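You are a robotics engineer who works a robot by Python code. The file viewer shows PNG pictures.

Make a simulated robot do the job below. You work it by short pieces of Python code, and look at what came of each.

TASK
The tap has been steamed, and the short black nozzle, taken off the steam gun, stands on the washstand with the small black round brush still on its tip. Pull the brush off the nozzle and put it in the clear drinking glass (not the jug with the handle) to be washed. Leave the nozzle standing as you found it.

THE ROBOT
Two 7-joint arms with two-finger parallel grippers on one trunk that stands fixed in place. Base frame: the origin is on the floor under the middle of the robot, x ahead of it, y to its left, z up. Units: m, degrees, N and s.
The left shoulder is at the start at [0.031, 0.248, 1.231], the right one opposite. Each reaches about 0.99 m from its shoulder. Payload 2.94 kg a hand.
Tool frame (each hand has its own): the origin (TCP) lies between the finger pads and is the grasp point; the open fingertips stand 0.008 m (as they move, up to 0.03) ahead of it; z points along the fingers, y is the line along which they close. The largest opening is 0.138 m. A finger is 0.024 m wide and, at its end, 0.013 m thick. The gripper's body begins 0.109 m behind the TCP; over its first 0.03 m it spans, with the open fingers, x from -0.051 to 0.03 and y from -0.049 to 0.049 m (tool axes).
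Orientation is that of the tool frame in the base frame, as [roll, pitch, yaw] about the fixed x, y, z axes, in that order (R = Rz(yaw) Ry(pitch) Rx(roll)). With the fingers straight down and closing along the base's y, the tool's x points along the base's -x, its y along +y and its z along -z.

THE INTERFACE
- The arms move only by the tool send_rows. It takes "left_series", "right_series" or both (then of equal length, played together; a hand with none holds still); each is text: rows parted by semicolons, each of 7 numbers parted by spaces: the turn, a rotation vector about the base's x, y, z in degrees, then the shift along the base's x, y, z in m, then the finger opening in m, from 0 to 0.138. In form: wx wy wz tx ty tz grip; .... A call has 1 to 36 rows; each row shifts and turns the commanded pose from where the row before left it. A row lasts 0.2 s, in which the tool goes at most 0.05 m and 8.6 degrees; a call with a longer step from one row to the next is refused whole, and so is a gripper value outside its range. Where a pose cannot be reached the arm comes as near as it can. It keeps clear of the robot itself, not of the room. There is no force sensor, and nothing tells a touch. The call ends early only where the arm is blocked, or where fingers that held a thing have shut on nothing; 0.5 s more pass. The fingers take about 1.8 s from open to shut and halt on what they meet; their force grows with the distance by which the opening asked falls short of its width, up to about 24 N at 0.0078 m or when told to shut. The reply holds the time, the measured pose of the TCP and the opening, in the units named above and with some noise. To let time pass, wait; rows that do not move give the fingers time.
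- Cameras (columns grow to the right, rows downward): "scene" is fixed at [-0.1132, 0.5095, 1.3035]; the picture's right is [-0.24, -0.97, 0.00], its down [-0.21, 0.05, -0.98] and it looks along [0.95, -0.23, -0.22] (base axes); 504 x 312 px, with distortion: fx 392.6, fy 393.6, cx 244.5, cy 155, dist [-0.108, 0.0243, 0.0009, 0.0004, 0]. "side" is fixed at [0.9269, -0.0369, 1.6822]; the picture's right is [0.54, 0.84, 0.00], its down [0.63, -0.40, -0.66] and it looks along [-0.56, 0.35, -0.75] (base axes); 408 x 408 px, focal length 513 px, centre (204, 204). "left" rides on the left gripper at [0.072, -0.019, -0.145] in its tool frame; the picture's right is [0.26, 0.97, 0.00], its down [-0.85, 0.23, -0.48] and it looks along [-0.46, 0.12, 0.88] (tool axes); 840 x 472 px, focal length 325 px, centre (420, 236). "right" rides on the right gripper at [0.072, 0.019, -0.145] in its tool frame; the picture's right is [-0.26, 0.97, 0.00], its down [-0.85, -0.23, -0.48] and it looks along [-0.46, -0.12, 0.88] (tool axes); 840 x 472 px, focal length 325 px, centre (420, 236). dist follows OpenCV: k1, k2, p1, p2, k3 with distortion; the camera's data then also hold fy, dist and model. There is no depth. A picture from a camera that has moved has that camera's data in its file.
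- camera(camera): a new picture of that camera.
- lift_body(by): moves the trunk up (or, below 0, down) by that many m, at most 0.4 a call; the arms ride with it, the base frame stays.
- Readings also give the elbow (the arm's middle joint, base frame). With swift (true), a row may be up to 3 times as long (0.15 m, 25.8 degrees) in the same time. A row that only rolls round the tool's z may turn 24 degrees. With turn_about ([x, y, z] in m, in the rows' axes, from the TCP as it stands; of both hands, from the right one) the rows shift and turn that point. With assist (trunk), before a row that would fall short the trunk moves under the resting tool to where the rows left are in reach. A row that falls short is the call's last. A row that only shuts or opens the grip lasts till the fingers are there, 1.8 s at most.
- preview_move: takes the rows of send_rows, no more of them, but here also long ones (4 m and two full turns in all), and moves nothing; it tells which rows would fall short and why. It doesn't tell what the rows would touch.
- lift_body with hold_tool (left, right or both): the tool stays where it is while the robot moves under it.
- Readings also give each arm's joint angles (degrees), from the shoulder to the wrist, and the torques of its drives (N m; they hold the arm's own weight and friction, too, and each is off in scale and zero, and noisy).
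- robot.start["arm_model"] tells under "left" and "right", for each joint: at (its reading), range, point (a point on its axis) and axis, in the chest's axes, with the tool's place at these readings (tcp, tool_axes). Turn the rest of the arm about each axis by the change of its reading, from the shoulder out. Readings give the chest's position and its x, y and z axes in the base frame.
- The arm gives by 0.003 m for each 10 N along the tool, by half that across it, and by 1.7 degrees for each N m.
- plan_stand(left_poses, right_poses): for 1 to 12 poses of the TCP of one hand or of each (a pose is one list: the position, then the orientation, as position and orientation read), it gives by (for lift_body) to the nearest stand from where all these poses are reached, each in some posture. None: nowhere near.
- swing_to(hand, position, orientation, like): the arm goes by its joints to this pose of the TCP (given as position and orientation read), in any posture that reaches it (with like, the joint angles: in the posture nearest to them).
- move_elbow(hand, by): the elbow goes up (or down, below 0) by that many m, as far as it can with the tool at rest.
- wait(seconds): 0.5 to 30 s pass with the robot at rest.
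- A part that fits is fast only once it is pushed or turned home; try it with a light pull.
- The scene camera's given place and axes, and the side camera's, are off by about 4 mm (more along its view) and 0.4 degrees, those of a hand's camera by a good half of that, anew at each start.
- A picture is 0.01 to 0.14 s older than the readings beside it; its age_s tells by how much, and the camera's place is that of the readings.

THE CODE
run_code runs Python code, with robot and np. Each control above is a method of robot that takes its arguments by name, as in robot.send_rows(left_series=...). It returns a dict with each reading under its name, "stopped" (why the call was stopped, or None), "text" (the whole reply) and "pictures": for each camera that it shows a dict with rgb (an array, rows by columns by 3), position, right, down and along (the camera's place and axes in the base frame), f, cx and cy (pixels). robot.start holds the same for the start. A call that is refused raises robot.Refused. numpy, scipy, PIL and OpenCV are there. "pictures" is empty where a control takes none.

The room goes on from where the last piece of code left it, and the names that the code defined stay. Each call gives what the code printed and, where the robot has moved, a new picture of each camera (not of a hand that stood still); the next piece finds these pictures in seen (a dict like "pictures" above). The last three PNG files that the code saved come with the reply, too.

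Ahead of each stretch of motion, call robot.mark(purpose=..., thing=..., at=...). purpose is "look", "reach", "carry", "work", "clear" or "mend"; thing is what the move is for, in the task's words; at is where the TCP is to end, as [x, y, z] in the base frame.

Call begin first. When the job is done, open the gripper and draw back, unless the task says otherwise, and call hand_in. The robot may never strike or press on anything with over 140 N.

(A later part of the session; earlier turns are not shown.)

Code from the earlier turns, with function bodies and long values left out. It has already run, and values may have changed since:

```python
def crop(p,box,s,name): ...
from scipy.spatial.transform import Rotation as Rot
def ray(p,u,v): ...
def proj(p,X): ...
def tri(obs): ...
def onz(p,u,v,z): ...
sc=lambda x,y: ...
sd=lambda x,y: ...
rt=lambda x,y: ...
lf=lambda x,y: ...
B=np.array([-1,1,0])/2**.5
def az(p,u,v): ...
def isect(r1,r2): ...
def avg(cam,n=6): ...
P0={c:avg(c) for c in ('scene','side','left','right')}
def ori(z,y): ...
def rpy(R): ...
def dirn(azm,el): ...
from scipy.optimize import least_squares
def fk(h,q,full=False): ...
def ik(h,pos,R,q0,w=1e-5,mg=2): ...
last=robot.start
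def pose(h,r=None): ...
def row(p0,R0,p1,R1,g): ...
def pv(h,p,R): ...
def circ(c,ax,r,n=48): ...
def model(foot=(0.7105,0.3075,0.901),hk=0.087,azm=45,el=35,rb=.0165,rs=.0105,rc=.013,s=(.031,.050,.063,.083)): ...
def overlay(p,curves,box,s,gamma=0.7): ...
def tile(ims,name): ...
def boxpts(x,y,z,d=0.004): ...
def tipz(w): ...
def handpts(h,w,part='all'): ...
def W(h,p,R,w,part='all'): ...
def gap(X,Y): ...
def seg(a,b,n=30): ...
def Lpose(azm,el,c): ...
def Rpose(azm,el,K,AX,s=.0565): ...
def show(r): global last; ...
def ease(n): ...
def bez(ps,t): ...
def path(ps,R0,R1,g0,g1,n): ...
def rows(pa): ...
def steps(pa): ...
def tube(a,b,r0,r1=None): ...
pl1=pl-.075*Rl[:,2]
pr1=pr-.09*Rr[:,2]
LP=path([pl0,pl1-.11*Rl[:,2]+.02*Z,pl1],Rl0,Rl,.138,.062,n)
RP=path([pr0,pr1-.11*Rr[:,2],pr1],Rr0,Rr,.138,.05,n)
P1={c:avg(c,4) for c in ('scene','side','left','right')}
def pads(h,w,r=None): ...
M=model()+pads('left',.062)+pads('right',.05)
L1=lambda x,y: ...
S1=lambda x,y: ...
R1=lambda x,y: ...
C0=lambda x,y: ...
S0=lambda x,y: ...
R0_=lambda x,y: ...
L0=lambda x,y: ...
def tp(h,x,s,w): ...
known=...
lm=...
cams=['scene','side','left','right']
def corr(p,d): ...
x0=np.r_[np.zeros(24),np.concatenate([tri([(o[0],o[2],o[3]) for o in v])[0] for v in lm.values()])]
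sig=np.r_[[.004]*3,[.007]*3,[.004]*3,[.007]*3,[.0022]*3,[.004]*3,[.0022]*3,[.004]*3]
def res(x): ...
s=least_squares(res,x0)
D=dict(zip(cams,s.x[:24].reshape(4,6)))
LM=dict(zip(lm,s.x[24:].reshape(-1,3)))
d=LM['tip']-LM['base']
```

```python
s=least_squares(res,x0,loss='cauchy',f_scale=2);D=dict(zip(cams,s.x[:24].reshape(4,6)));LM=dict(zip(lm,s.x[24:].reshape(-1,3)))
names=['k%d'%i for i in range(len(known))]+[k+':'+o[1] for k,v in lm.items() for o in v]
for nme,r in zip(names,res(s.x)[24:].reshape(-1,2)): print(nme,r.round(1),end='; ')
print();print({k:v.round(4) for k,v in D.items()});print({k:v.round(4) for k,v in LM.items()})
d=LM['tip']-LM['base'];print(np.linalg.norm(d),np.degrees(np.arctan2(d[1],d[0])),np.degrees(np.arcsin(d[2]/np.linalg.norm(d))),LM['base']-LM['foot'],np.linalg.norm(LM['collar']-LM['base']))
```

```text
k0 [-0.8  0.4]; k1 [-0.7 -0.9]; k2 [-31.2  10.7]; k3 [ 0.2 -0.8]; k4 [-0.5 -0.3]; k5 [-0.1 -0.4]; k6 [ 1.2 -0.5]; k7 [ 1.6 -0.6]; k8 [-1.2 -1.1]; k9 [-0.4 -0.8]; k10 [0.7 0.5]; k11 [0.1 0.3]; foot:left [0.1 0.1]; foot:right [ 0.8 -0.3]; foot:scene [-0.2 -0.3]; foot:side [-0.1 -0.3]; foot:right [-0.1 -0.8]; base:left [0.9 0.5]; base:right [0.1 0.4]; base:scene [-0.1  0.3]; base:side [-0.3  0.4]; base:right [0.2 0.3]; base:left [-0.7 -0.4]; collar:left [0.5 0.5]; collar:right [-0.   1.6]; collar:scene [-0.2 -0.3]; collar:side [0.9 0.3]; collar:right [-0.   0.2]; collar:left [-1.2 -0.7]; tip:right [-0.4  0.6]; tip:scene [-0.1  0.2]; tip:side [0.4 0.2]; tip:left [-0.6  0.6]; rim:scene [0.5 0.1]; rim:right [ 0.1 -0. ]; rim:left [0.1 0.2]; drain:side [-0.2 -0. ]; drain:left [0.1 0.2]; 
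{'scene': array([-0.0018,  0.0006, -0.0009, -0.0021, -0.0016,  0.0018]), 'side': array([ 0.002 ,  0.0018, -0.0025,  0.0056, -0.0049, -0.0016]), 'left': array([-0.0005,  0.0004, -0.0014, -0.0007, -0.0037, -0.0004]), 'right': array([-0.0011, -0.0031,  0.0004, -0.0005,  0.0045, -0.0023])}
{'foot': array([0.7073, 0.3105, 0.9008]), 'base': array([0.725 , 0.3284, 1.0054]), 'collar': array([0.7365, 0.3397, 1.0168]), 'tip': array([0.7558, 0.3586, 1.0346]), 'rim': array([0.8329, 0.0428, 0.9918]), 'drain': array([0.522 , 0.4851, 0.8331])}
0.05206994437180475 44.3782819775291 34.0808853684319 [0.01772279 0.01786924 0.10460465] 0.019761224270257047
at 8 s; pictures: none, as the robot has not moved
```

```python
AX=dirn(44.6,34.7);K=LM['base']-.031*AX;FOOT=LM['foot'].copy()
pl,Rl=Lpose(-28,-27,[FOOT[0],FOOT[1],.953]);pr,Rr=Rpose(63,-24,K,AX)
def now():
    rs=[robot.camera(camera='scene') for i in range(1)]
    return rs[-1]
a0,Ra=pose('left');b0,Rb=pose('right')
LP=path([a0,pl-.04*Rl[:,2],pl],Ra,Rl,.062,.056,8);RP=path([b0,pr-.05*Rr[:,2],pr],Rb,Rr,.05,.046,8)
for Q,g in ((LP,.056),(RP,.046)):
    for i in range(len(Q)): Q[i]=(Q[i][0],Q[i][1],g)
r=robot.preview_move(left_series=rows(LP),right_series=rows(RP));print(r['text'])
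if 'every row' in r['text']:
    robot.mark(purpose='reach',thing='the short black nozzle (left hand) and the small black round brush (right hand)',at=pl.tolist())
    show(robot.send_rows(left_series=rows(LP),right_series=rows(RP)))
    print(pl,pr)
    def look(wl,wr):
        global PC
        PC={c:corr(avg(c,3),D[c]) for c in cams}
        M=model(foot=FOOT,hk=K[2]-FOOT[2],azm=44.6,el=34.7,rb=.0175)+pads('left',wl)+pads('right',wr)
        tile([overlay(PC['left'],M,(310,70,550,370),3),overlay(PC['right'],M,(310,100,550,400),3)],'a.png')
        overlay(PC['side'],M,(260,265,408,395),6).save('b.png')
    look(.056,.046)
```

```text
every row is in reach
time_s: 11.1
left_position: [0.7003, 0.3146, 0.9579]
left_orientation: [-179.4, 63.0, 152.1]
left_width: 0.0562
left_joint angles: [32.7, 86.5, -27.2, 124.1, 52.8, -28.4, 37.0]
left_joint torques: [15.54, 17.74, 11.95, 0.22, -1.2, 1.26, -0.09]
left_elbow: [0.1897, 0.6096, 1.0606]
right_position: [0.731, 0.3292, 1.0244]
right_orientation: [-146.1, -60.6, 25.3]
right_width: 0.0459
right_joint angles: [107.4, 20.0, -86.2, 58.2, -63.8, 17.8, 3.9]
right_joint torques: [21.21, 10.1, 9.21, -2.13, 1.38, -1.3, 0.04]
right_elbow: [0.4752, -0.1933, 1.1463]
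left joints allow a turn about the tool's z of: [340.0, -210.0]
right joints allow a turn about the tool's z of: [350.0, -180.0]
trunk travel left (down, up): [-0.25, 0.484]
chest position: [0.0579, 0.0007, 1.0808]
chest axes: [[0.9864, -0.0001, -0.1642], [0.0, 1.0, -0.0004], [0.1642, 0.0004, 0.9864]]
[0.69861014 0.31513225 0.9579939 ] [0.73195789 0.32946166 1.02381382]
at 11 s; pictures: scene, right, left, side, a.png, b.png
```

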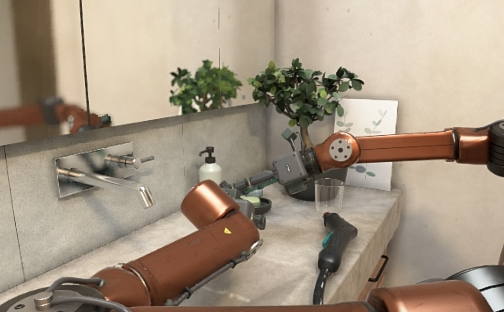

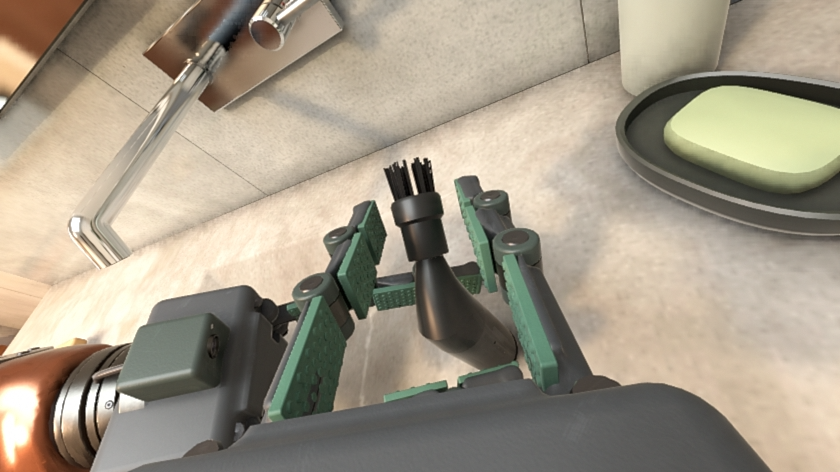

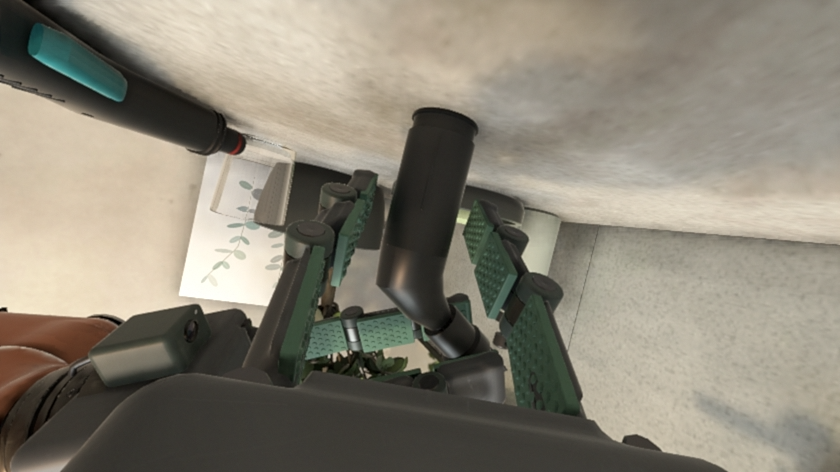

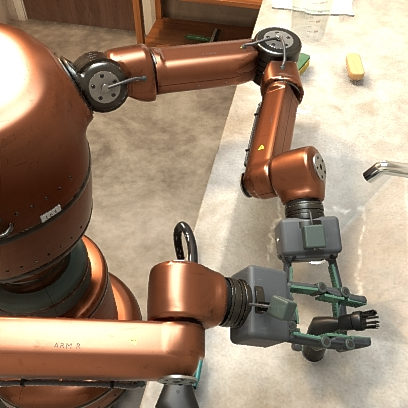

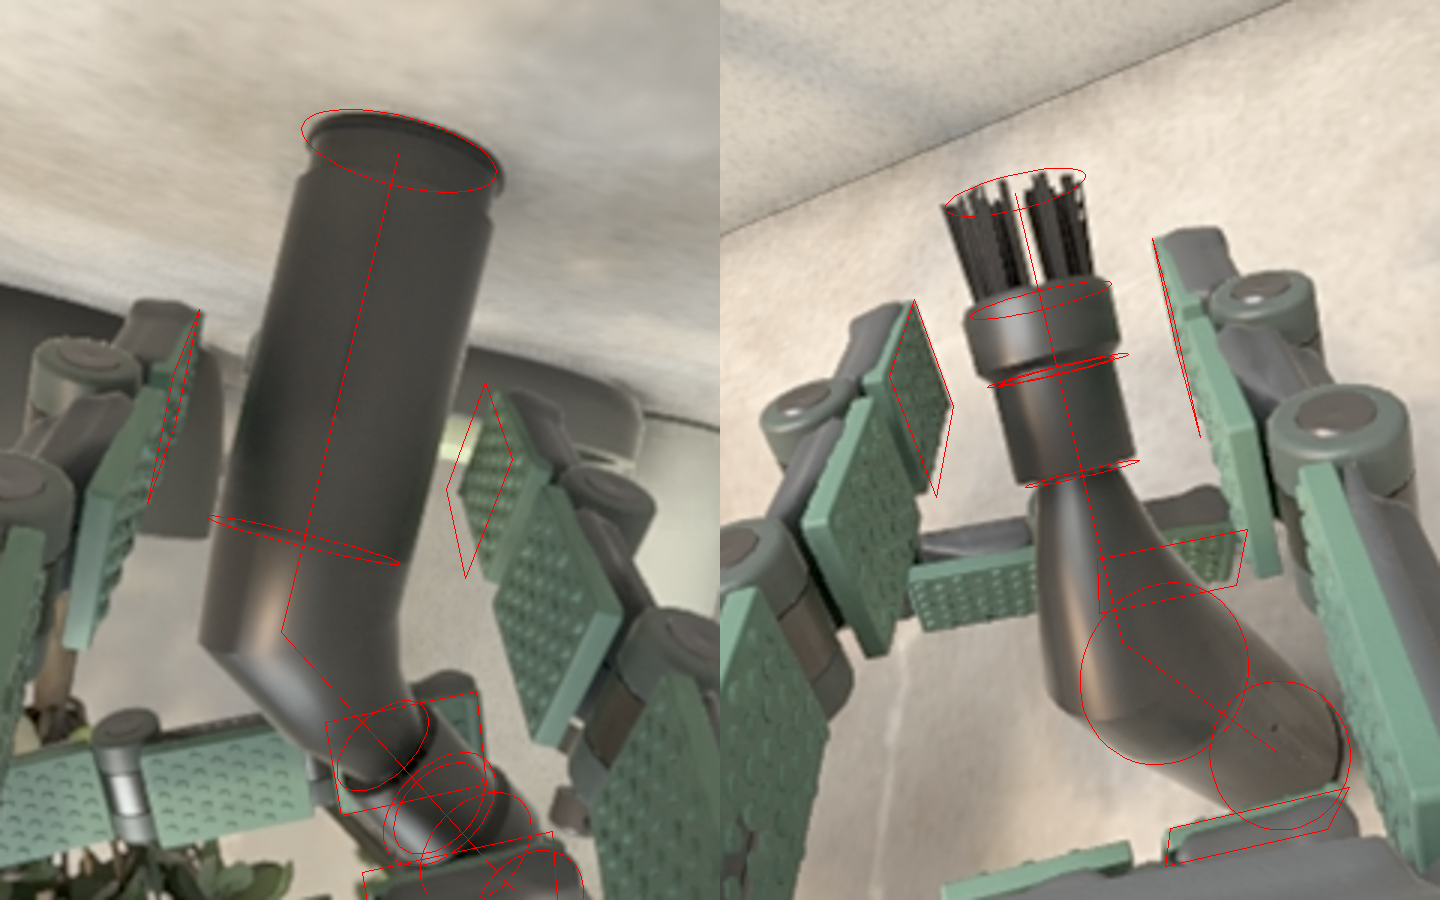

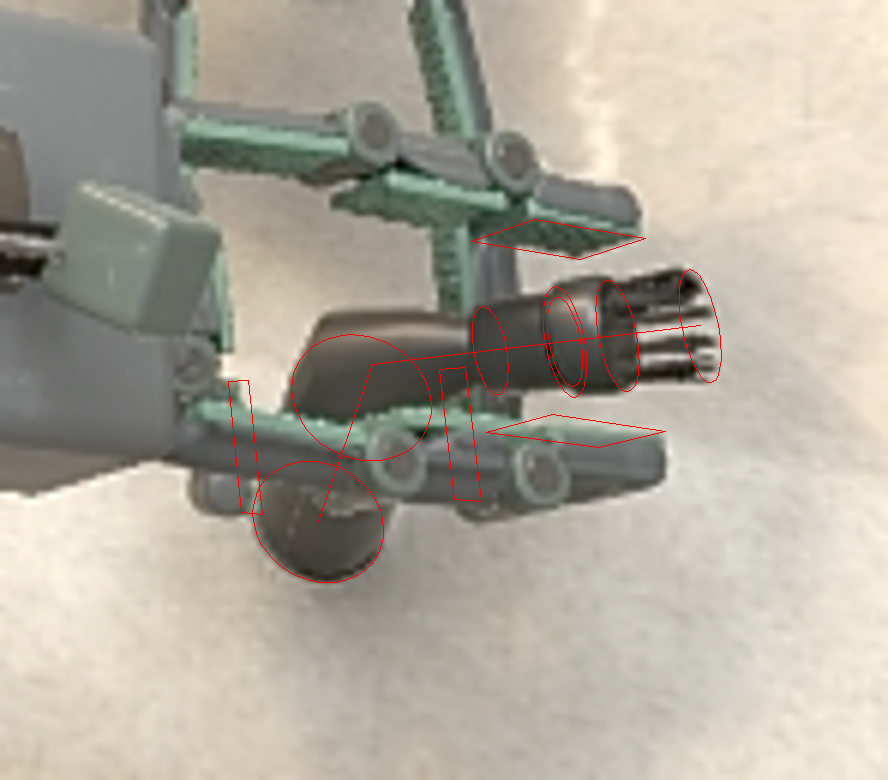

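```python
robot.mark(purpose='reach',thing='the short black nozzle (left hand) and the small black round brush (right hand)',at=pr.tolist())
g=lambda ws:'; '.join('0 0 0 0 0 0 %.4f'%w for w in ws)
show(robot.send_rows(left_series=g([.046,.038,.031,.02,.02,.02]),right_series=g([.046,.046,.04,.033,.025,.013])))
look(last['left_width'],last['right_width'])
```

```text
time_s: 13.7
left_position: [0.7004, 0.3145, 0.9583]
left_orientation: [-179.4, 63.0, 152.2]
left_width: 0.0349
left_joint angles: [32.8, 86.5, -27.2, 124.1, 53.0, -28.5, 36.9]
left_joint torques: [16.1, 18.21, 12.05, -0.52, -1.28, 1.2, -0.19]
left_elbow: [0.1927, 0.6118, 1.0584]
right_position: [0.7322, 0.3279, 1.0244]
right_orientation: [-146.7, -60.9, 25.8]
right_width: 0.0273
right_joint angles: [107.6, 20.2, -86.4, 58.4, -64.1, 17.6, 4.0]
right_joint torques: [20.86, 9.58, 9.16, -2.11, 1.33, -1.24, 0.01]
right_elbow: [0.4745, -0.1933, 1.1457]
left joints allow a turn about the tool's z of: [340.0, -210.0]
right joints allow a turn about the tool's z of: [350.0, -180.0]
trunk travel left (down, up): [-0.25, 0.484]
chest position: [0.058, 0.0007, 1.0808]
chest axes: [[0.9864, -0.0001, -0.1642], [0.0, 1.0, -0.0005], [0.1642, 0.0005, 0.9864]]
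at 14 s; pictures: scene, right, left, side, a.png, b.png
```

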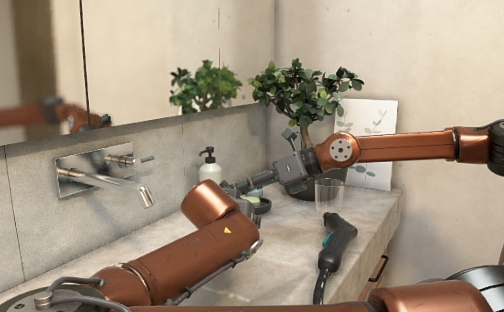

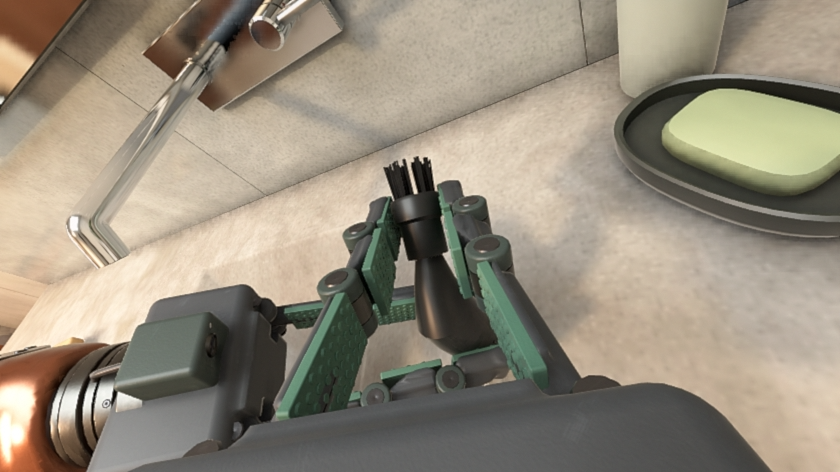

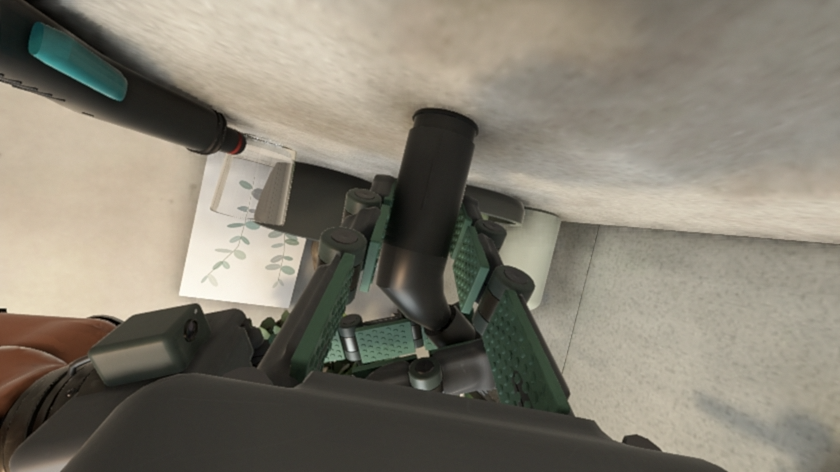

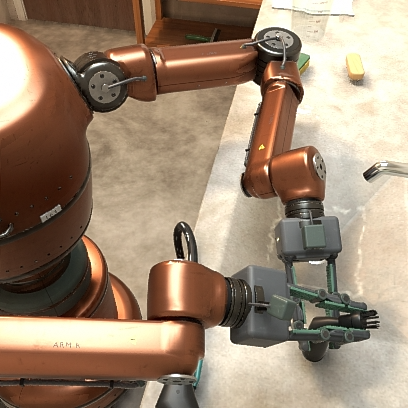

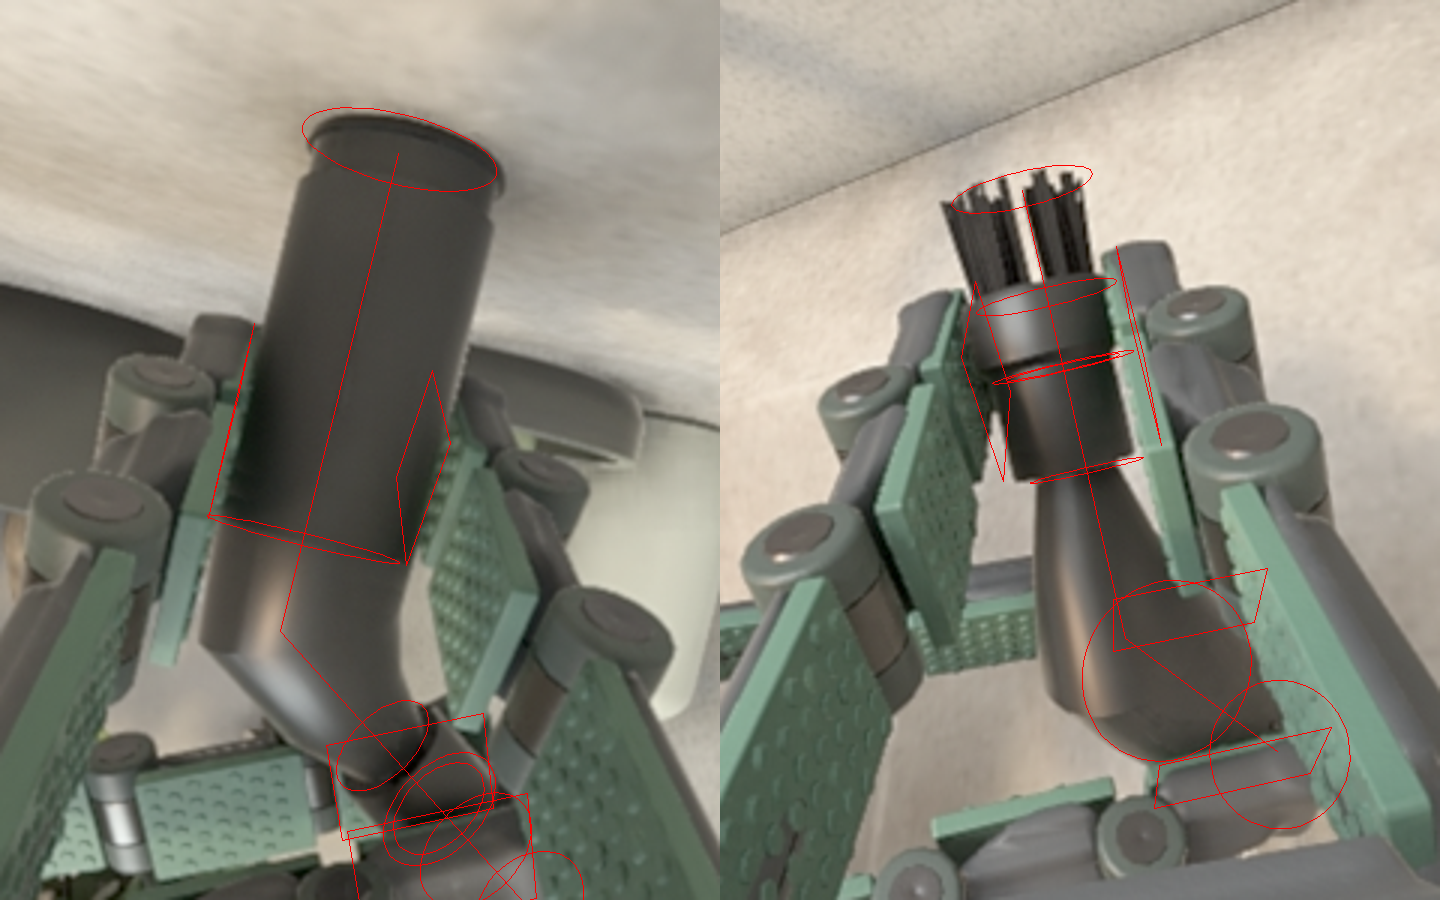

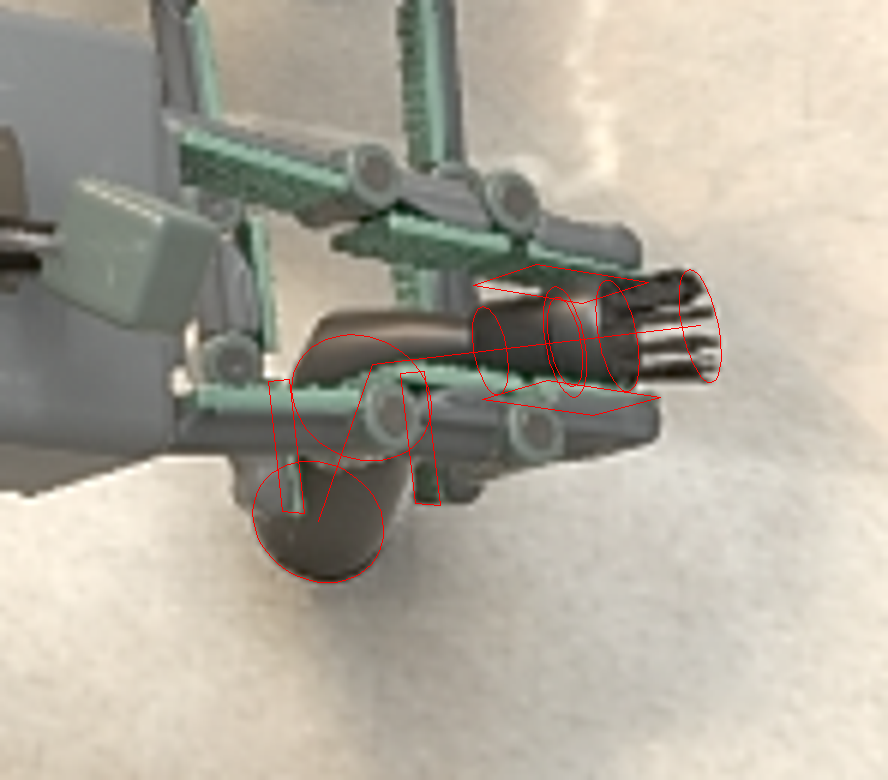

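```python
robot.mark(purpose='work',thing='the small black round brush',at=(pr+.04*AX).tolist())
ds=np.array([1.5,2.5,3,3,3,3,4,5,5,5,3,2])/1000
rr='; '.join('0 0 0 %.5f %.5f %.5f 0.013'%tuple(d*AX) for d in ds)
r=robot.preview_move(right_series=rr);print(r['text'])
if 'every row' in r['text']:
    show(robot.send_rows(right_series=rr))
    look(last['left_width'],last['right_width'])
```

```text
every row is in reach
time_s: 16.4
left_position: [0.7, 0.3161, 0.9569]
left_orientation: [-179.3, 62.9, 152.2]
left_width: 0.0349
left_joint angles: [33.1, 86.5, -27.4, 124.1, 53.1, -28.9, 37.0]
left_joint torques: [15.73, 18.02, 11.51, 0.6, -1.12, 1.32, -0.2]
left_elbow: [0.1912, 0.6104, 1.0597]
right_position: [0.7552, 0.3522, 1.0464]
right_orientation: [-146.0, -60.9, 25.7]
right_width: 0.0268
right_joint angles: [106.7, 13.9, -80.3, 46.5, -59.6, 23.7, -5.8]
right_joint torques: [22.2, 9.86, 8.36, -2.32, 1.43, -1.68, -0.03]
right_elbow: [0.4704, -0.1571, 1.1303]
right joints allow a turn about the tool's z of: [350.0, -170.0]
trunk travel left (down, up): [-0.25, 0.484]
chest position: [0.0579, 0.0008, 1.0808]
chest axes: [[0.9864, -0.0001, -0.1642], [0.0, 1.0, -0.0006], [0.1642, 0.0006, 0.9864]]
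at 16 s; pictures: scene, right, side, a.png, b.png
```

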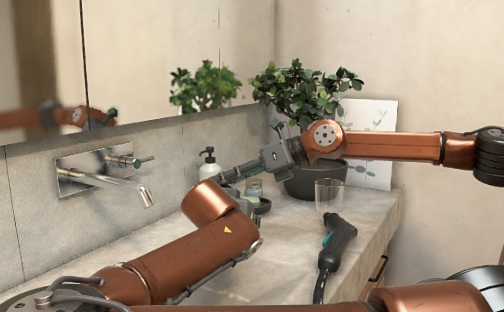

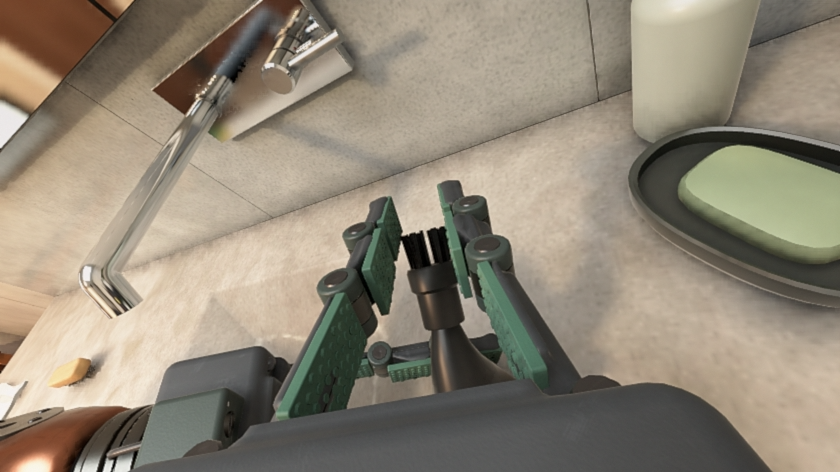

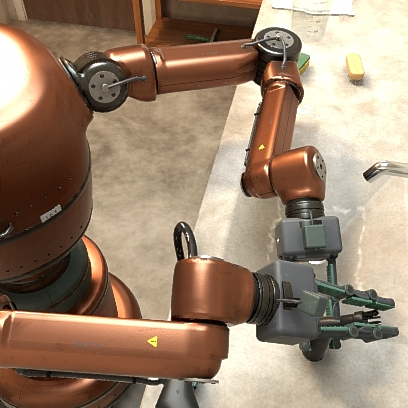

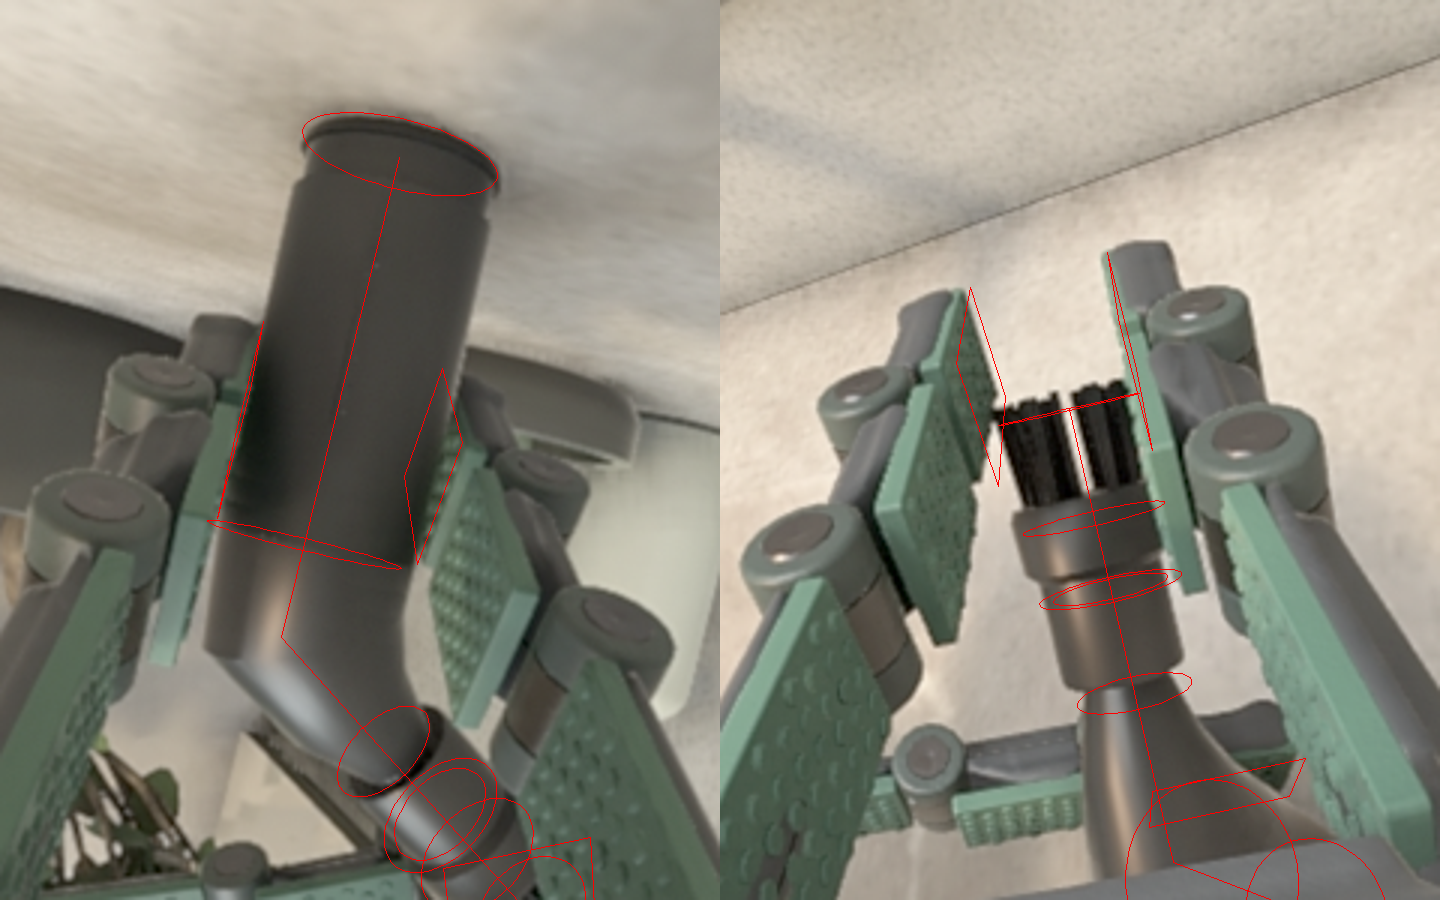

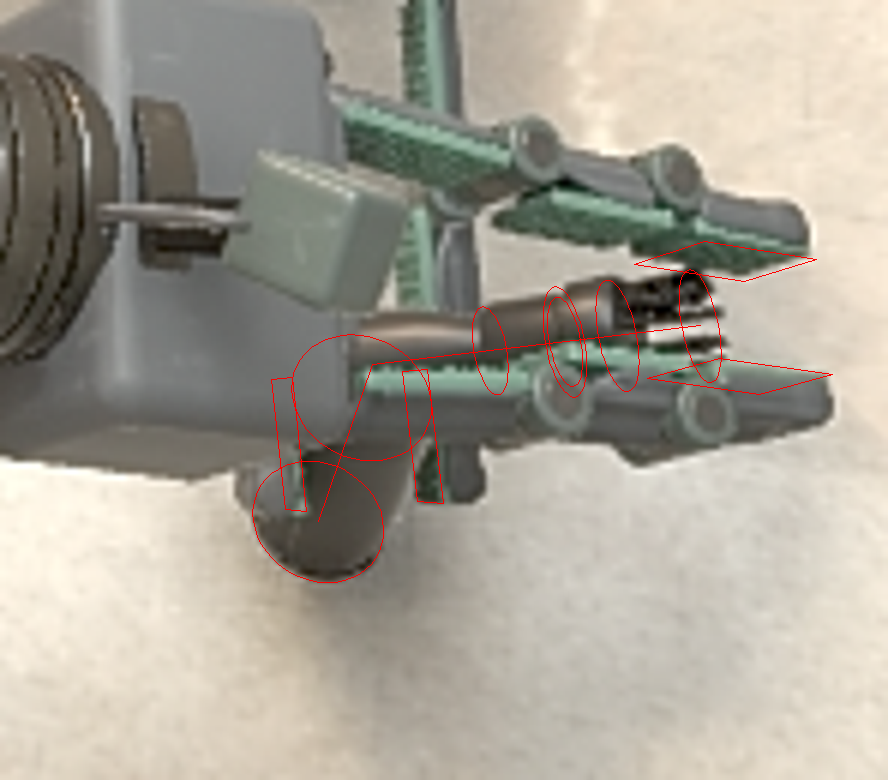

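```python
def settle(n=10):
    rs=[robot.camera(camera='scene') for i in range(n)];o=dict(rs[-1])
    for h in ('left','right'):
        if h+'_position' not in o: print(o.keys());return None
        o[h+'_position']=np.mean([r[h+'_position'] for r in rs],0)
        o[h+'_orientation']=Rot.from_euler('xyz',[r[h+'_orientation'] for r in rs],degrees=True).mean().as_euler('xyz',degrees=True)
        o[h+'_joint torques']=np.mean([r[h+'_joint torques'] for r in rs],0)
        print(h,o[h+'_position'].round(4),np.std([r[h+'_position'] for r in rs],0).round(4),o[h+'_orientation'].round(1),o[h+'_width'],o[h+'_joint torques'].round(2))
    return o
o=settle()
if o: last=o
PC={c:corr(avg(c,8),D[c]) for c in cams};P2=PC
M=model(foot=FOOT,hk=K[2]-FOOT[2],azm=44.6,el=34.7,rb=.018,rs=.011,rc=.014)+pads('right',.0268)
tile([overlay(PC['left'],M,(360,230,520,390),6,.5),overlay(PC['right'],M,(370,200,510,400),5,.5)],'a.png')
```

```text
dict_keys(['stopped', 'text', 'taken', 'pictures'])
at 16 s; pictures: a.png
```

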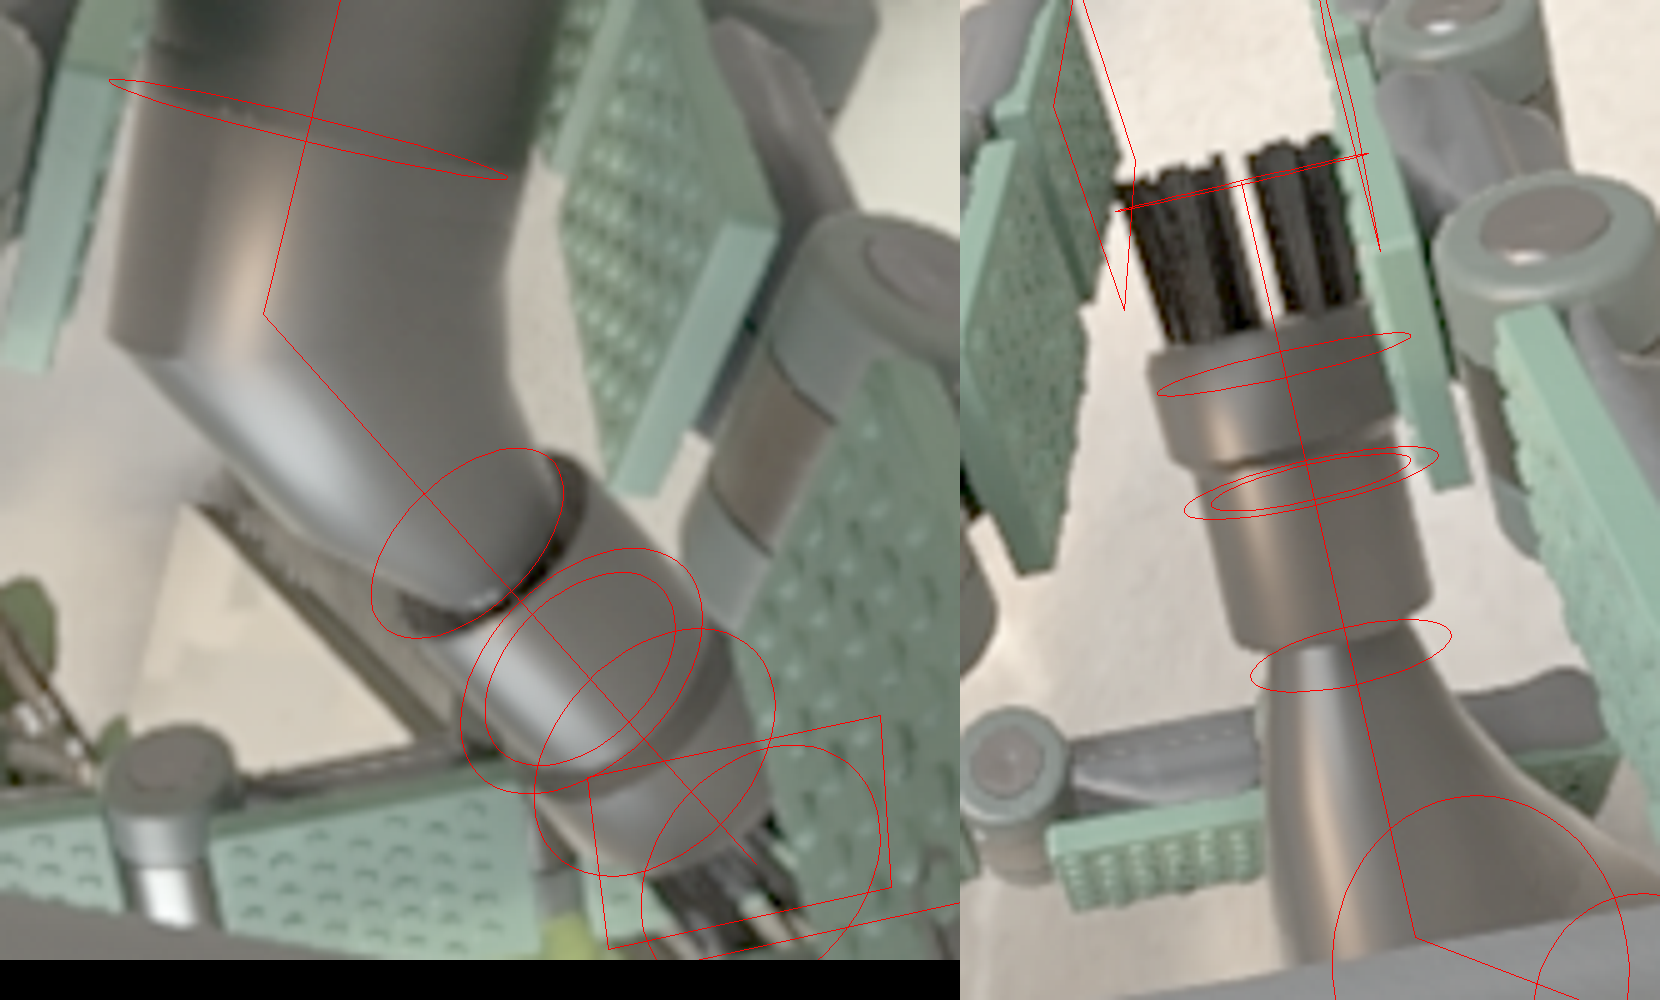

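```python
def camT(h):
    s=-1 if h=='left' else 1
    al=np.array([-0.4593,-0.125*s,0.8795]);ri=np.array([-0.2614*s,0.9652,0]);al/=np.linalg.norm(al);ri-=al*(ri@al);ri/=np.linalg.norm(ri)
    return np.array([0.072,0.019*s,-0.145]),np.stack([ri,np.cross(al,ri),al],1)
def toolpose(h,n=8):
    t,Rc=camT(h);ps=[];Rs=[]
    for i in range(n):
        p=robot.camera(camera=h)['pictures'][h];R=np.stack([p['right'],p['down'],p['along']],1)@Rc.T
        Rs.append(R);ps.append(np.array(p['position'])-R@t)
    print(h,np.mean(ps,0).round(4),np.std(ps,0).round(4))
    return np.mean(ps,0),Rot.from_matrix(Rs).mean().as_matrix()
b0,Rb=toolpose('right');a0,Ra=toolpose('left')
AX2=dirn(44.6,34.0);BASE=LM['base']+.0015*AX
z=dirn(61,-32);y=np.cross(AX2,z);y*=-np.sign(y@B);Rr2=ori(z,y)
xp=z-AX2*(z@AX2);xp/=np.linalg.norm(xp)
corner=BASE+(.0195-.0025)*AX2+.006*xp
pr2=corner-Rr2@np.array([.012,0,tipz(.022)])
print(pr2,np.degrees(np.arccos(z@AX2)))
RP=path([b0,pr2],Rb,Rr2,.042,.042,7);RP=[RP[0]]+RP
noz=np.vstack([tube(FOOT,K,.018),tube(K,K+.031*AX,.0175,.0075)])
print([ (gap(W('right',*r),W('left',a0,Ra,.035)),gap(W('right',*r),noz)) for r in RP[1::2]+RP[-1:]],gap(W('right',pr2,Rr2,.022),noz))
r=robot.preview_move(right_series=rows(RP+[(pr2,Rr2,.013),(pr2+.045*AX2,Rr2,.013)]));print(r['text'])
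if 'every row' in r['text']:
    robot.mark(purpose='mend',thing='the small black round brush',at=pr2.tolist())
    show(robot.send_rows(right_series=rows(RP)))
    def look2(wr):
        global PC,b0,Rb
        PC={c:corr(avg(c,8),D[c]) for c in cams};b0,Rb=toolpose('right')
        M=model(foot=FOOT,hk=K[2]-FOOT[2],azm=44.6,el=34.7,rb=.018,rs=.011,rc=.014)+pads('right',wr,{'right_position':b0,'right_orientation':rpy(Rb)})
        tile([overlay(PC['left'],M,(360,90,540,400),3,.5),overlay(PC['right'],M,(340,110,500,310),5,.5)],'a.png')
        overlay(PC['side'],M,(285,275,405,375),8).save('b.png')
    look2(.022)
```

```text
right [0.754  0.3511 1.0463] [0. 0. 0.]
left [0.7009 0.3152 0.9577] [0. 0. 0.]
[0.71980069 0.31755992 1.01617182] 67.78199164093074
[(0.045, 0.0389), (0.0436, 0.0285), (0.0255, 0.0161), (0.0103, 0.0107), (0.0081, 0.0097)] 0.001
every row is in reach
time_s: 18.9
left_position: [0.6984, 0.3157, 0.9581]
left_orientation: [-179.5, 62.9, 152.1]
left_width: 0.0349
left_joint angles: [32.8, 86.4, -27.3, 124.2, 52.7, -28.9, 37.1]
left_joint torques: [16.79, 17.47, 12.3, 0.2, -1.4, 1.27, -0.09]
left_elbow: [0.1918, 0.6086, 1.0625]
right_position: [0.7195, 0.3189, 1.0163]
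right_orientation: [-158.0, -55.3, 34.4]
right_width: 0.0416
right_joint angles: [113.3, 20.3, -91.2, 58.9, -65.8, 24.2, 10.9]
right_joint torques: [21.15, 10.21, 8.84, -2.88, 1.21, -1.15, 0.12]
right_elbow: [0.4656, -0.1838, 1.1813]
right joints allow a turn about the tool's z of: [350.0, -180.0]
trunk travel left (down, up): [-0.25, 0.484]
chest position: [0.0578, 0.0007, 1.0808]
chest axes: [[0.9865, -0.0001, -0.164], [0.0, 1.0, -0.0005], [0.164, 0.0005, 0.9865]]
right [0.7189 0.3176 1.0148] [0. 0. 0.]
at 19 s; pictures: scene, right, side, a.png, b.png
```

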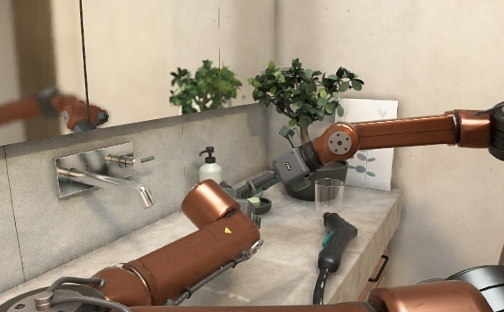

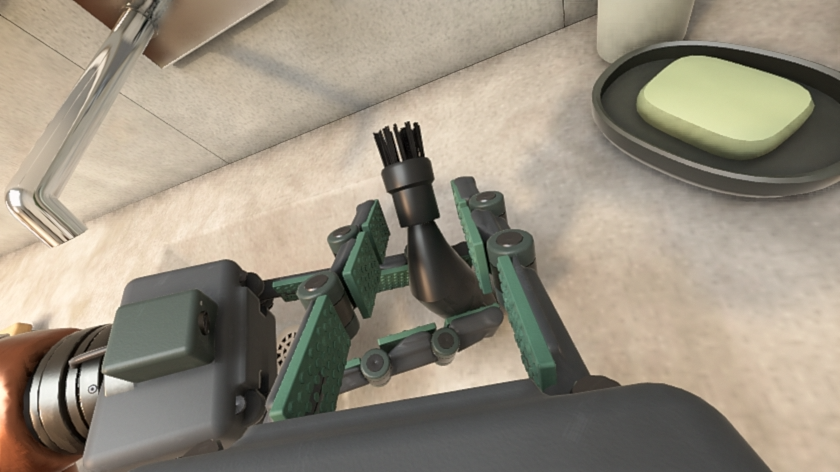

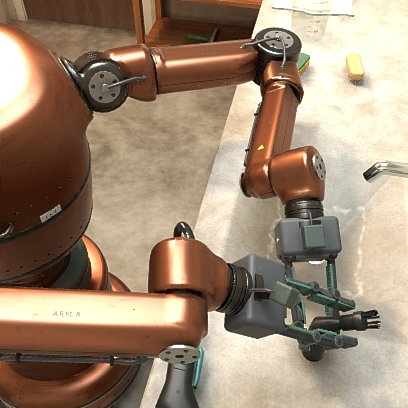

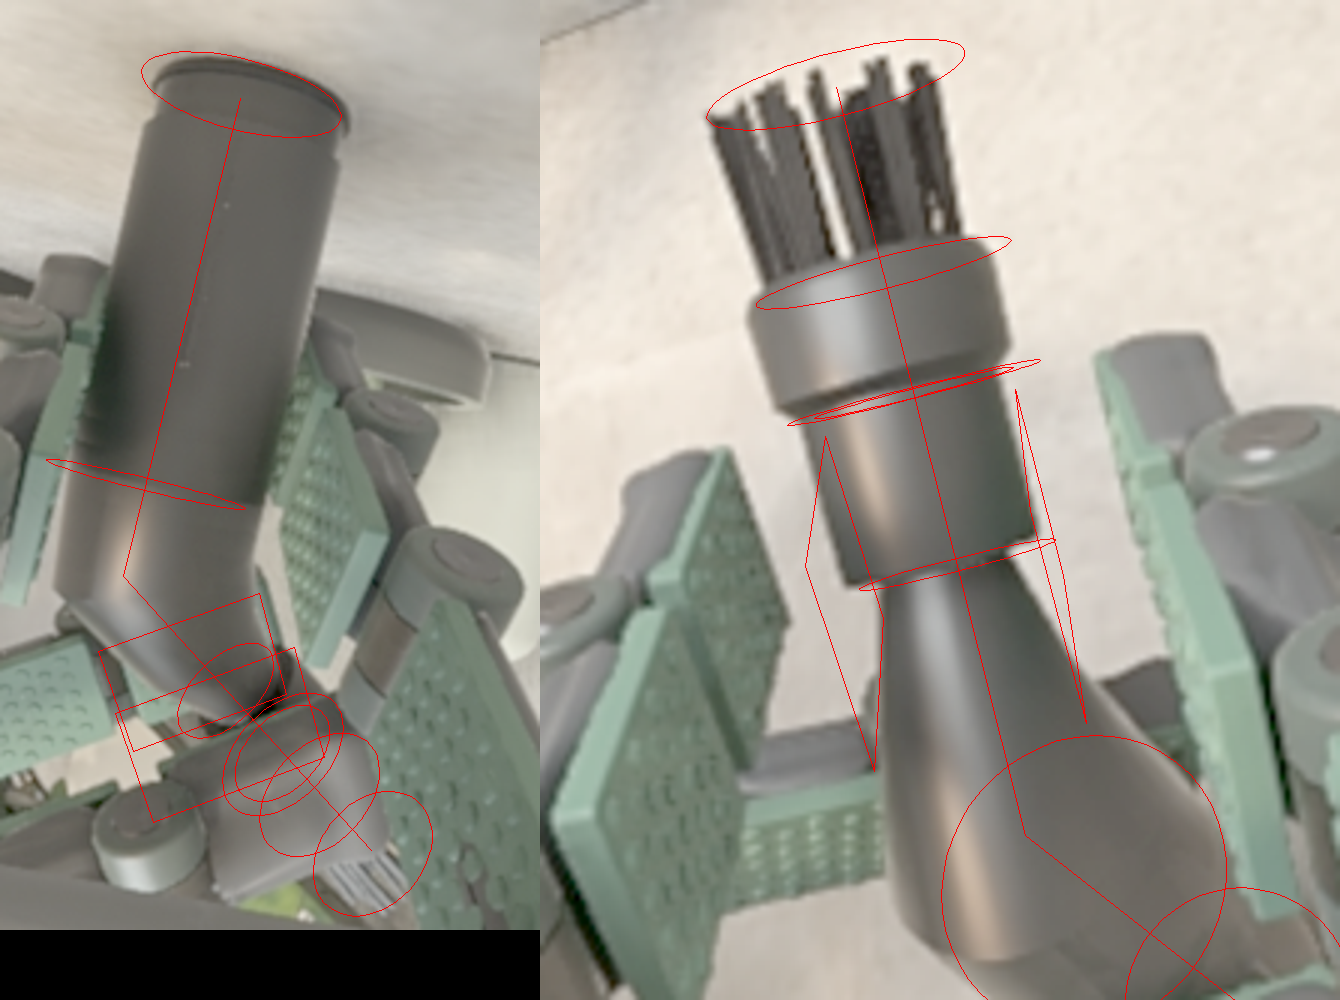

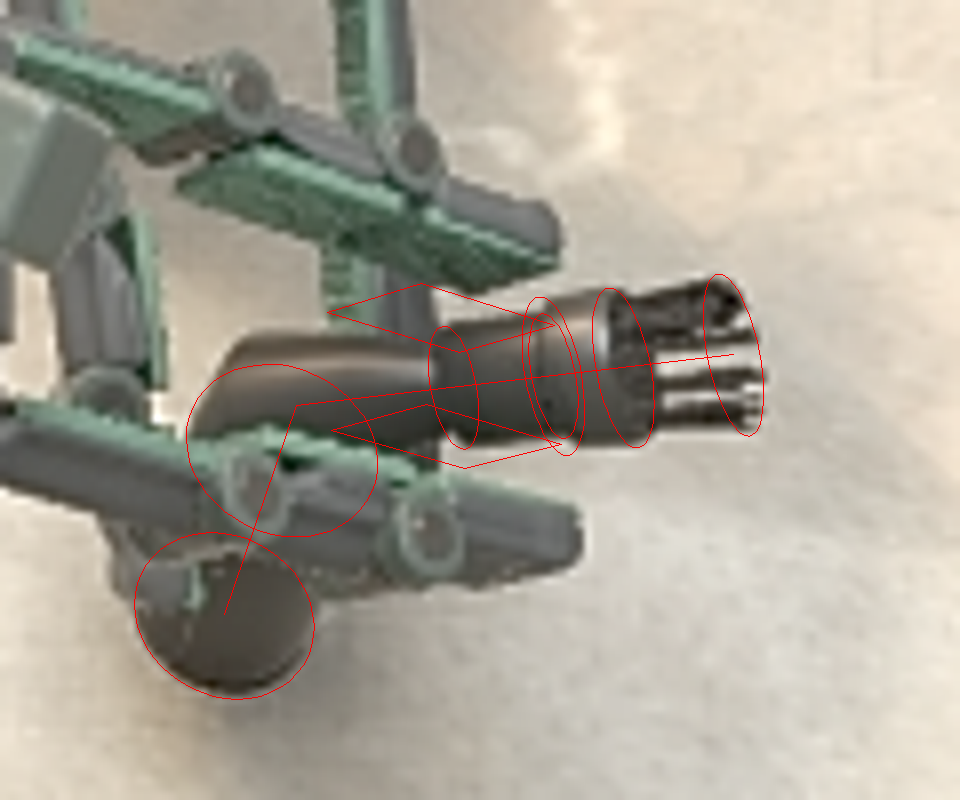

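```python
robot.mark(purpose='mend',thing='the small black round brush',at=pr2.tolist())
show(robot.send_rows(right_series=g([.032,.024,.0])))
look2(last['right_width'])
```

```text
time_s: 20.2
left_position: [0.6985, 0.3154, 0.9579]
left_orientation: [-179.4, 62.9, 152.1]
left_width: 0.0349
left_joint angles: [33.0, 86.5, -27.4, 124.2, 53.0, -28.9, 36.9]
left_joint torques: [16.2, 18.65, 12.6, -0.43, -1.24, 1.22, -0.19]
left_elbow: [0.1935, 0.6066, 1.0601]
right_position: [0.72, 0.3184, 1.0177]
right_orientation: [-158.0, -55.3, 34.5]
right_width: 0.0224
right_joint angles: [113.2, 20.3, -91.0, 58.7, -65.6, 24.5, 10.6]
right_joint torques: [20.51, 10.81, 7.6, -3.21, 1.04, -1.02, 0.07]
right_elbow: [0.4684, -0.1859, 1.1813]
right joints allow a turn about the tool's z of: [350.0, -180.0]
trunk travel left (down, up): [-0.25, 0.484]
chest position: [0.0579, 0.0007, 1.0808]
chest axes: [[0.9864, 0.0, -0.1641], [0.0, 1.0, -0.0004], [0.1641, 0.0004, 0.9864]]
right [0.7202 0.3191 1.0169] [0. 0. 0.]
at 20 s; pictures: scene, right, side, a.png, b.png
```

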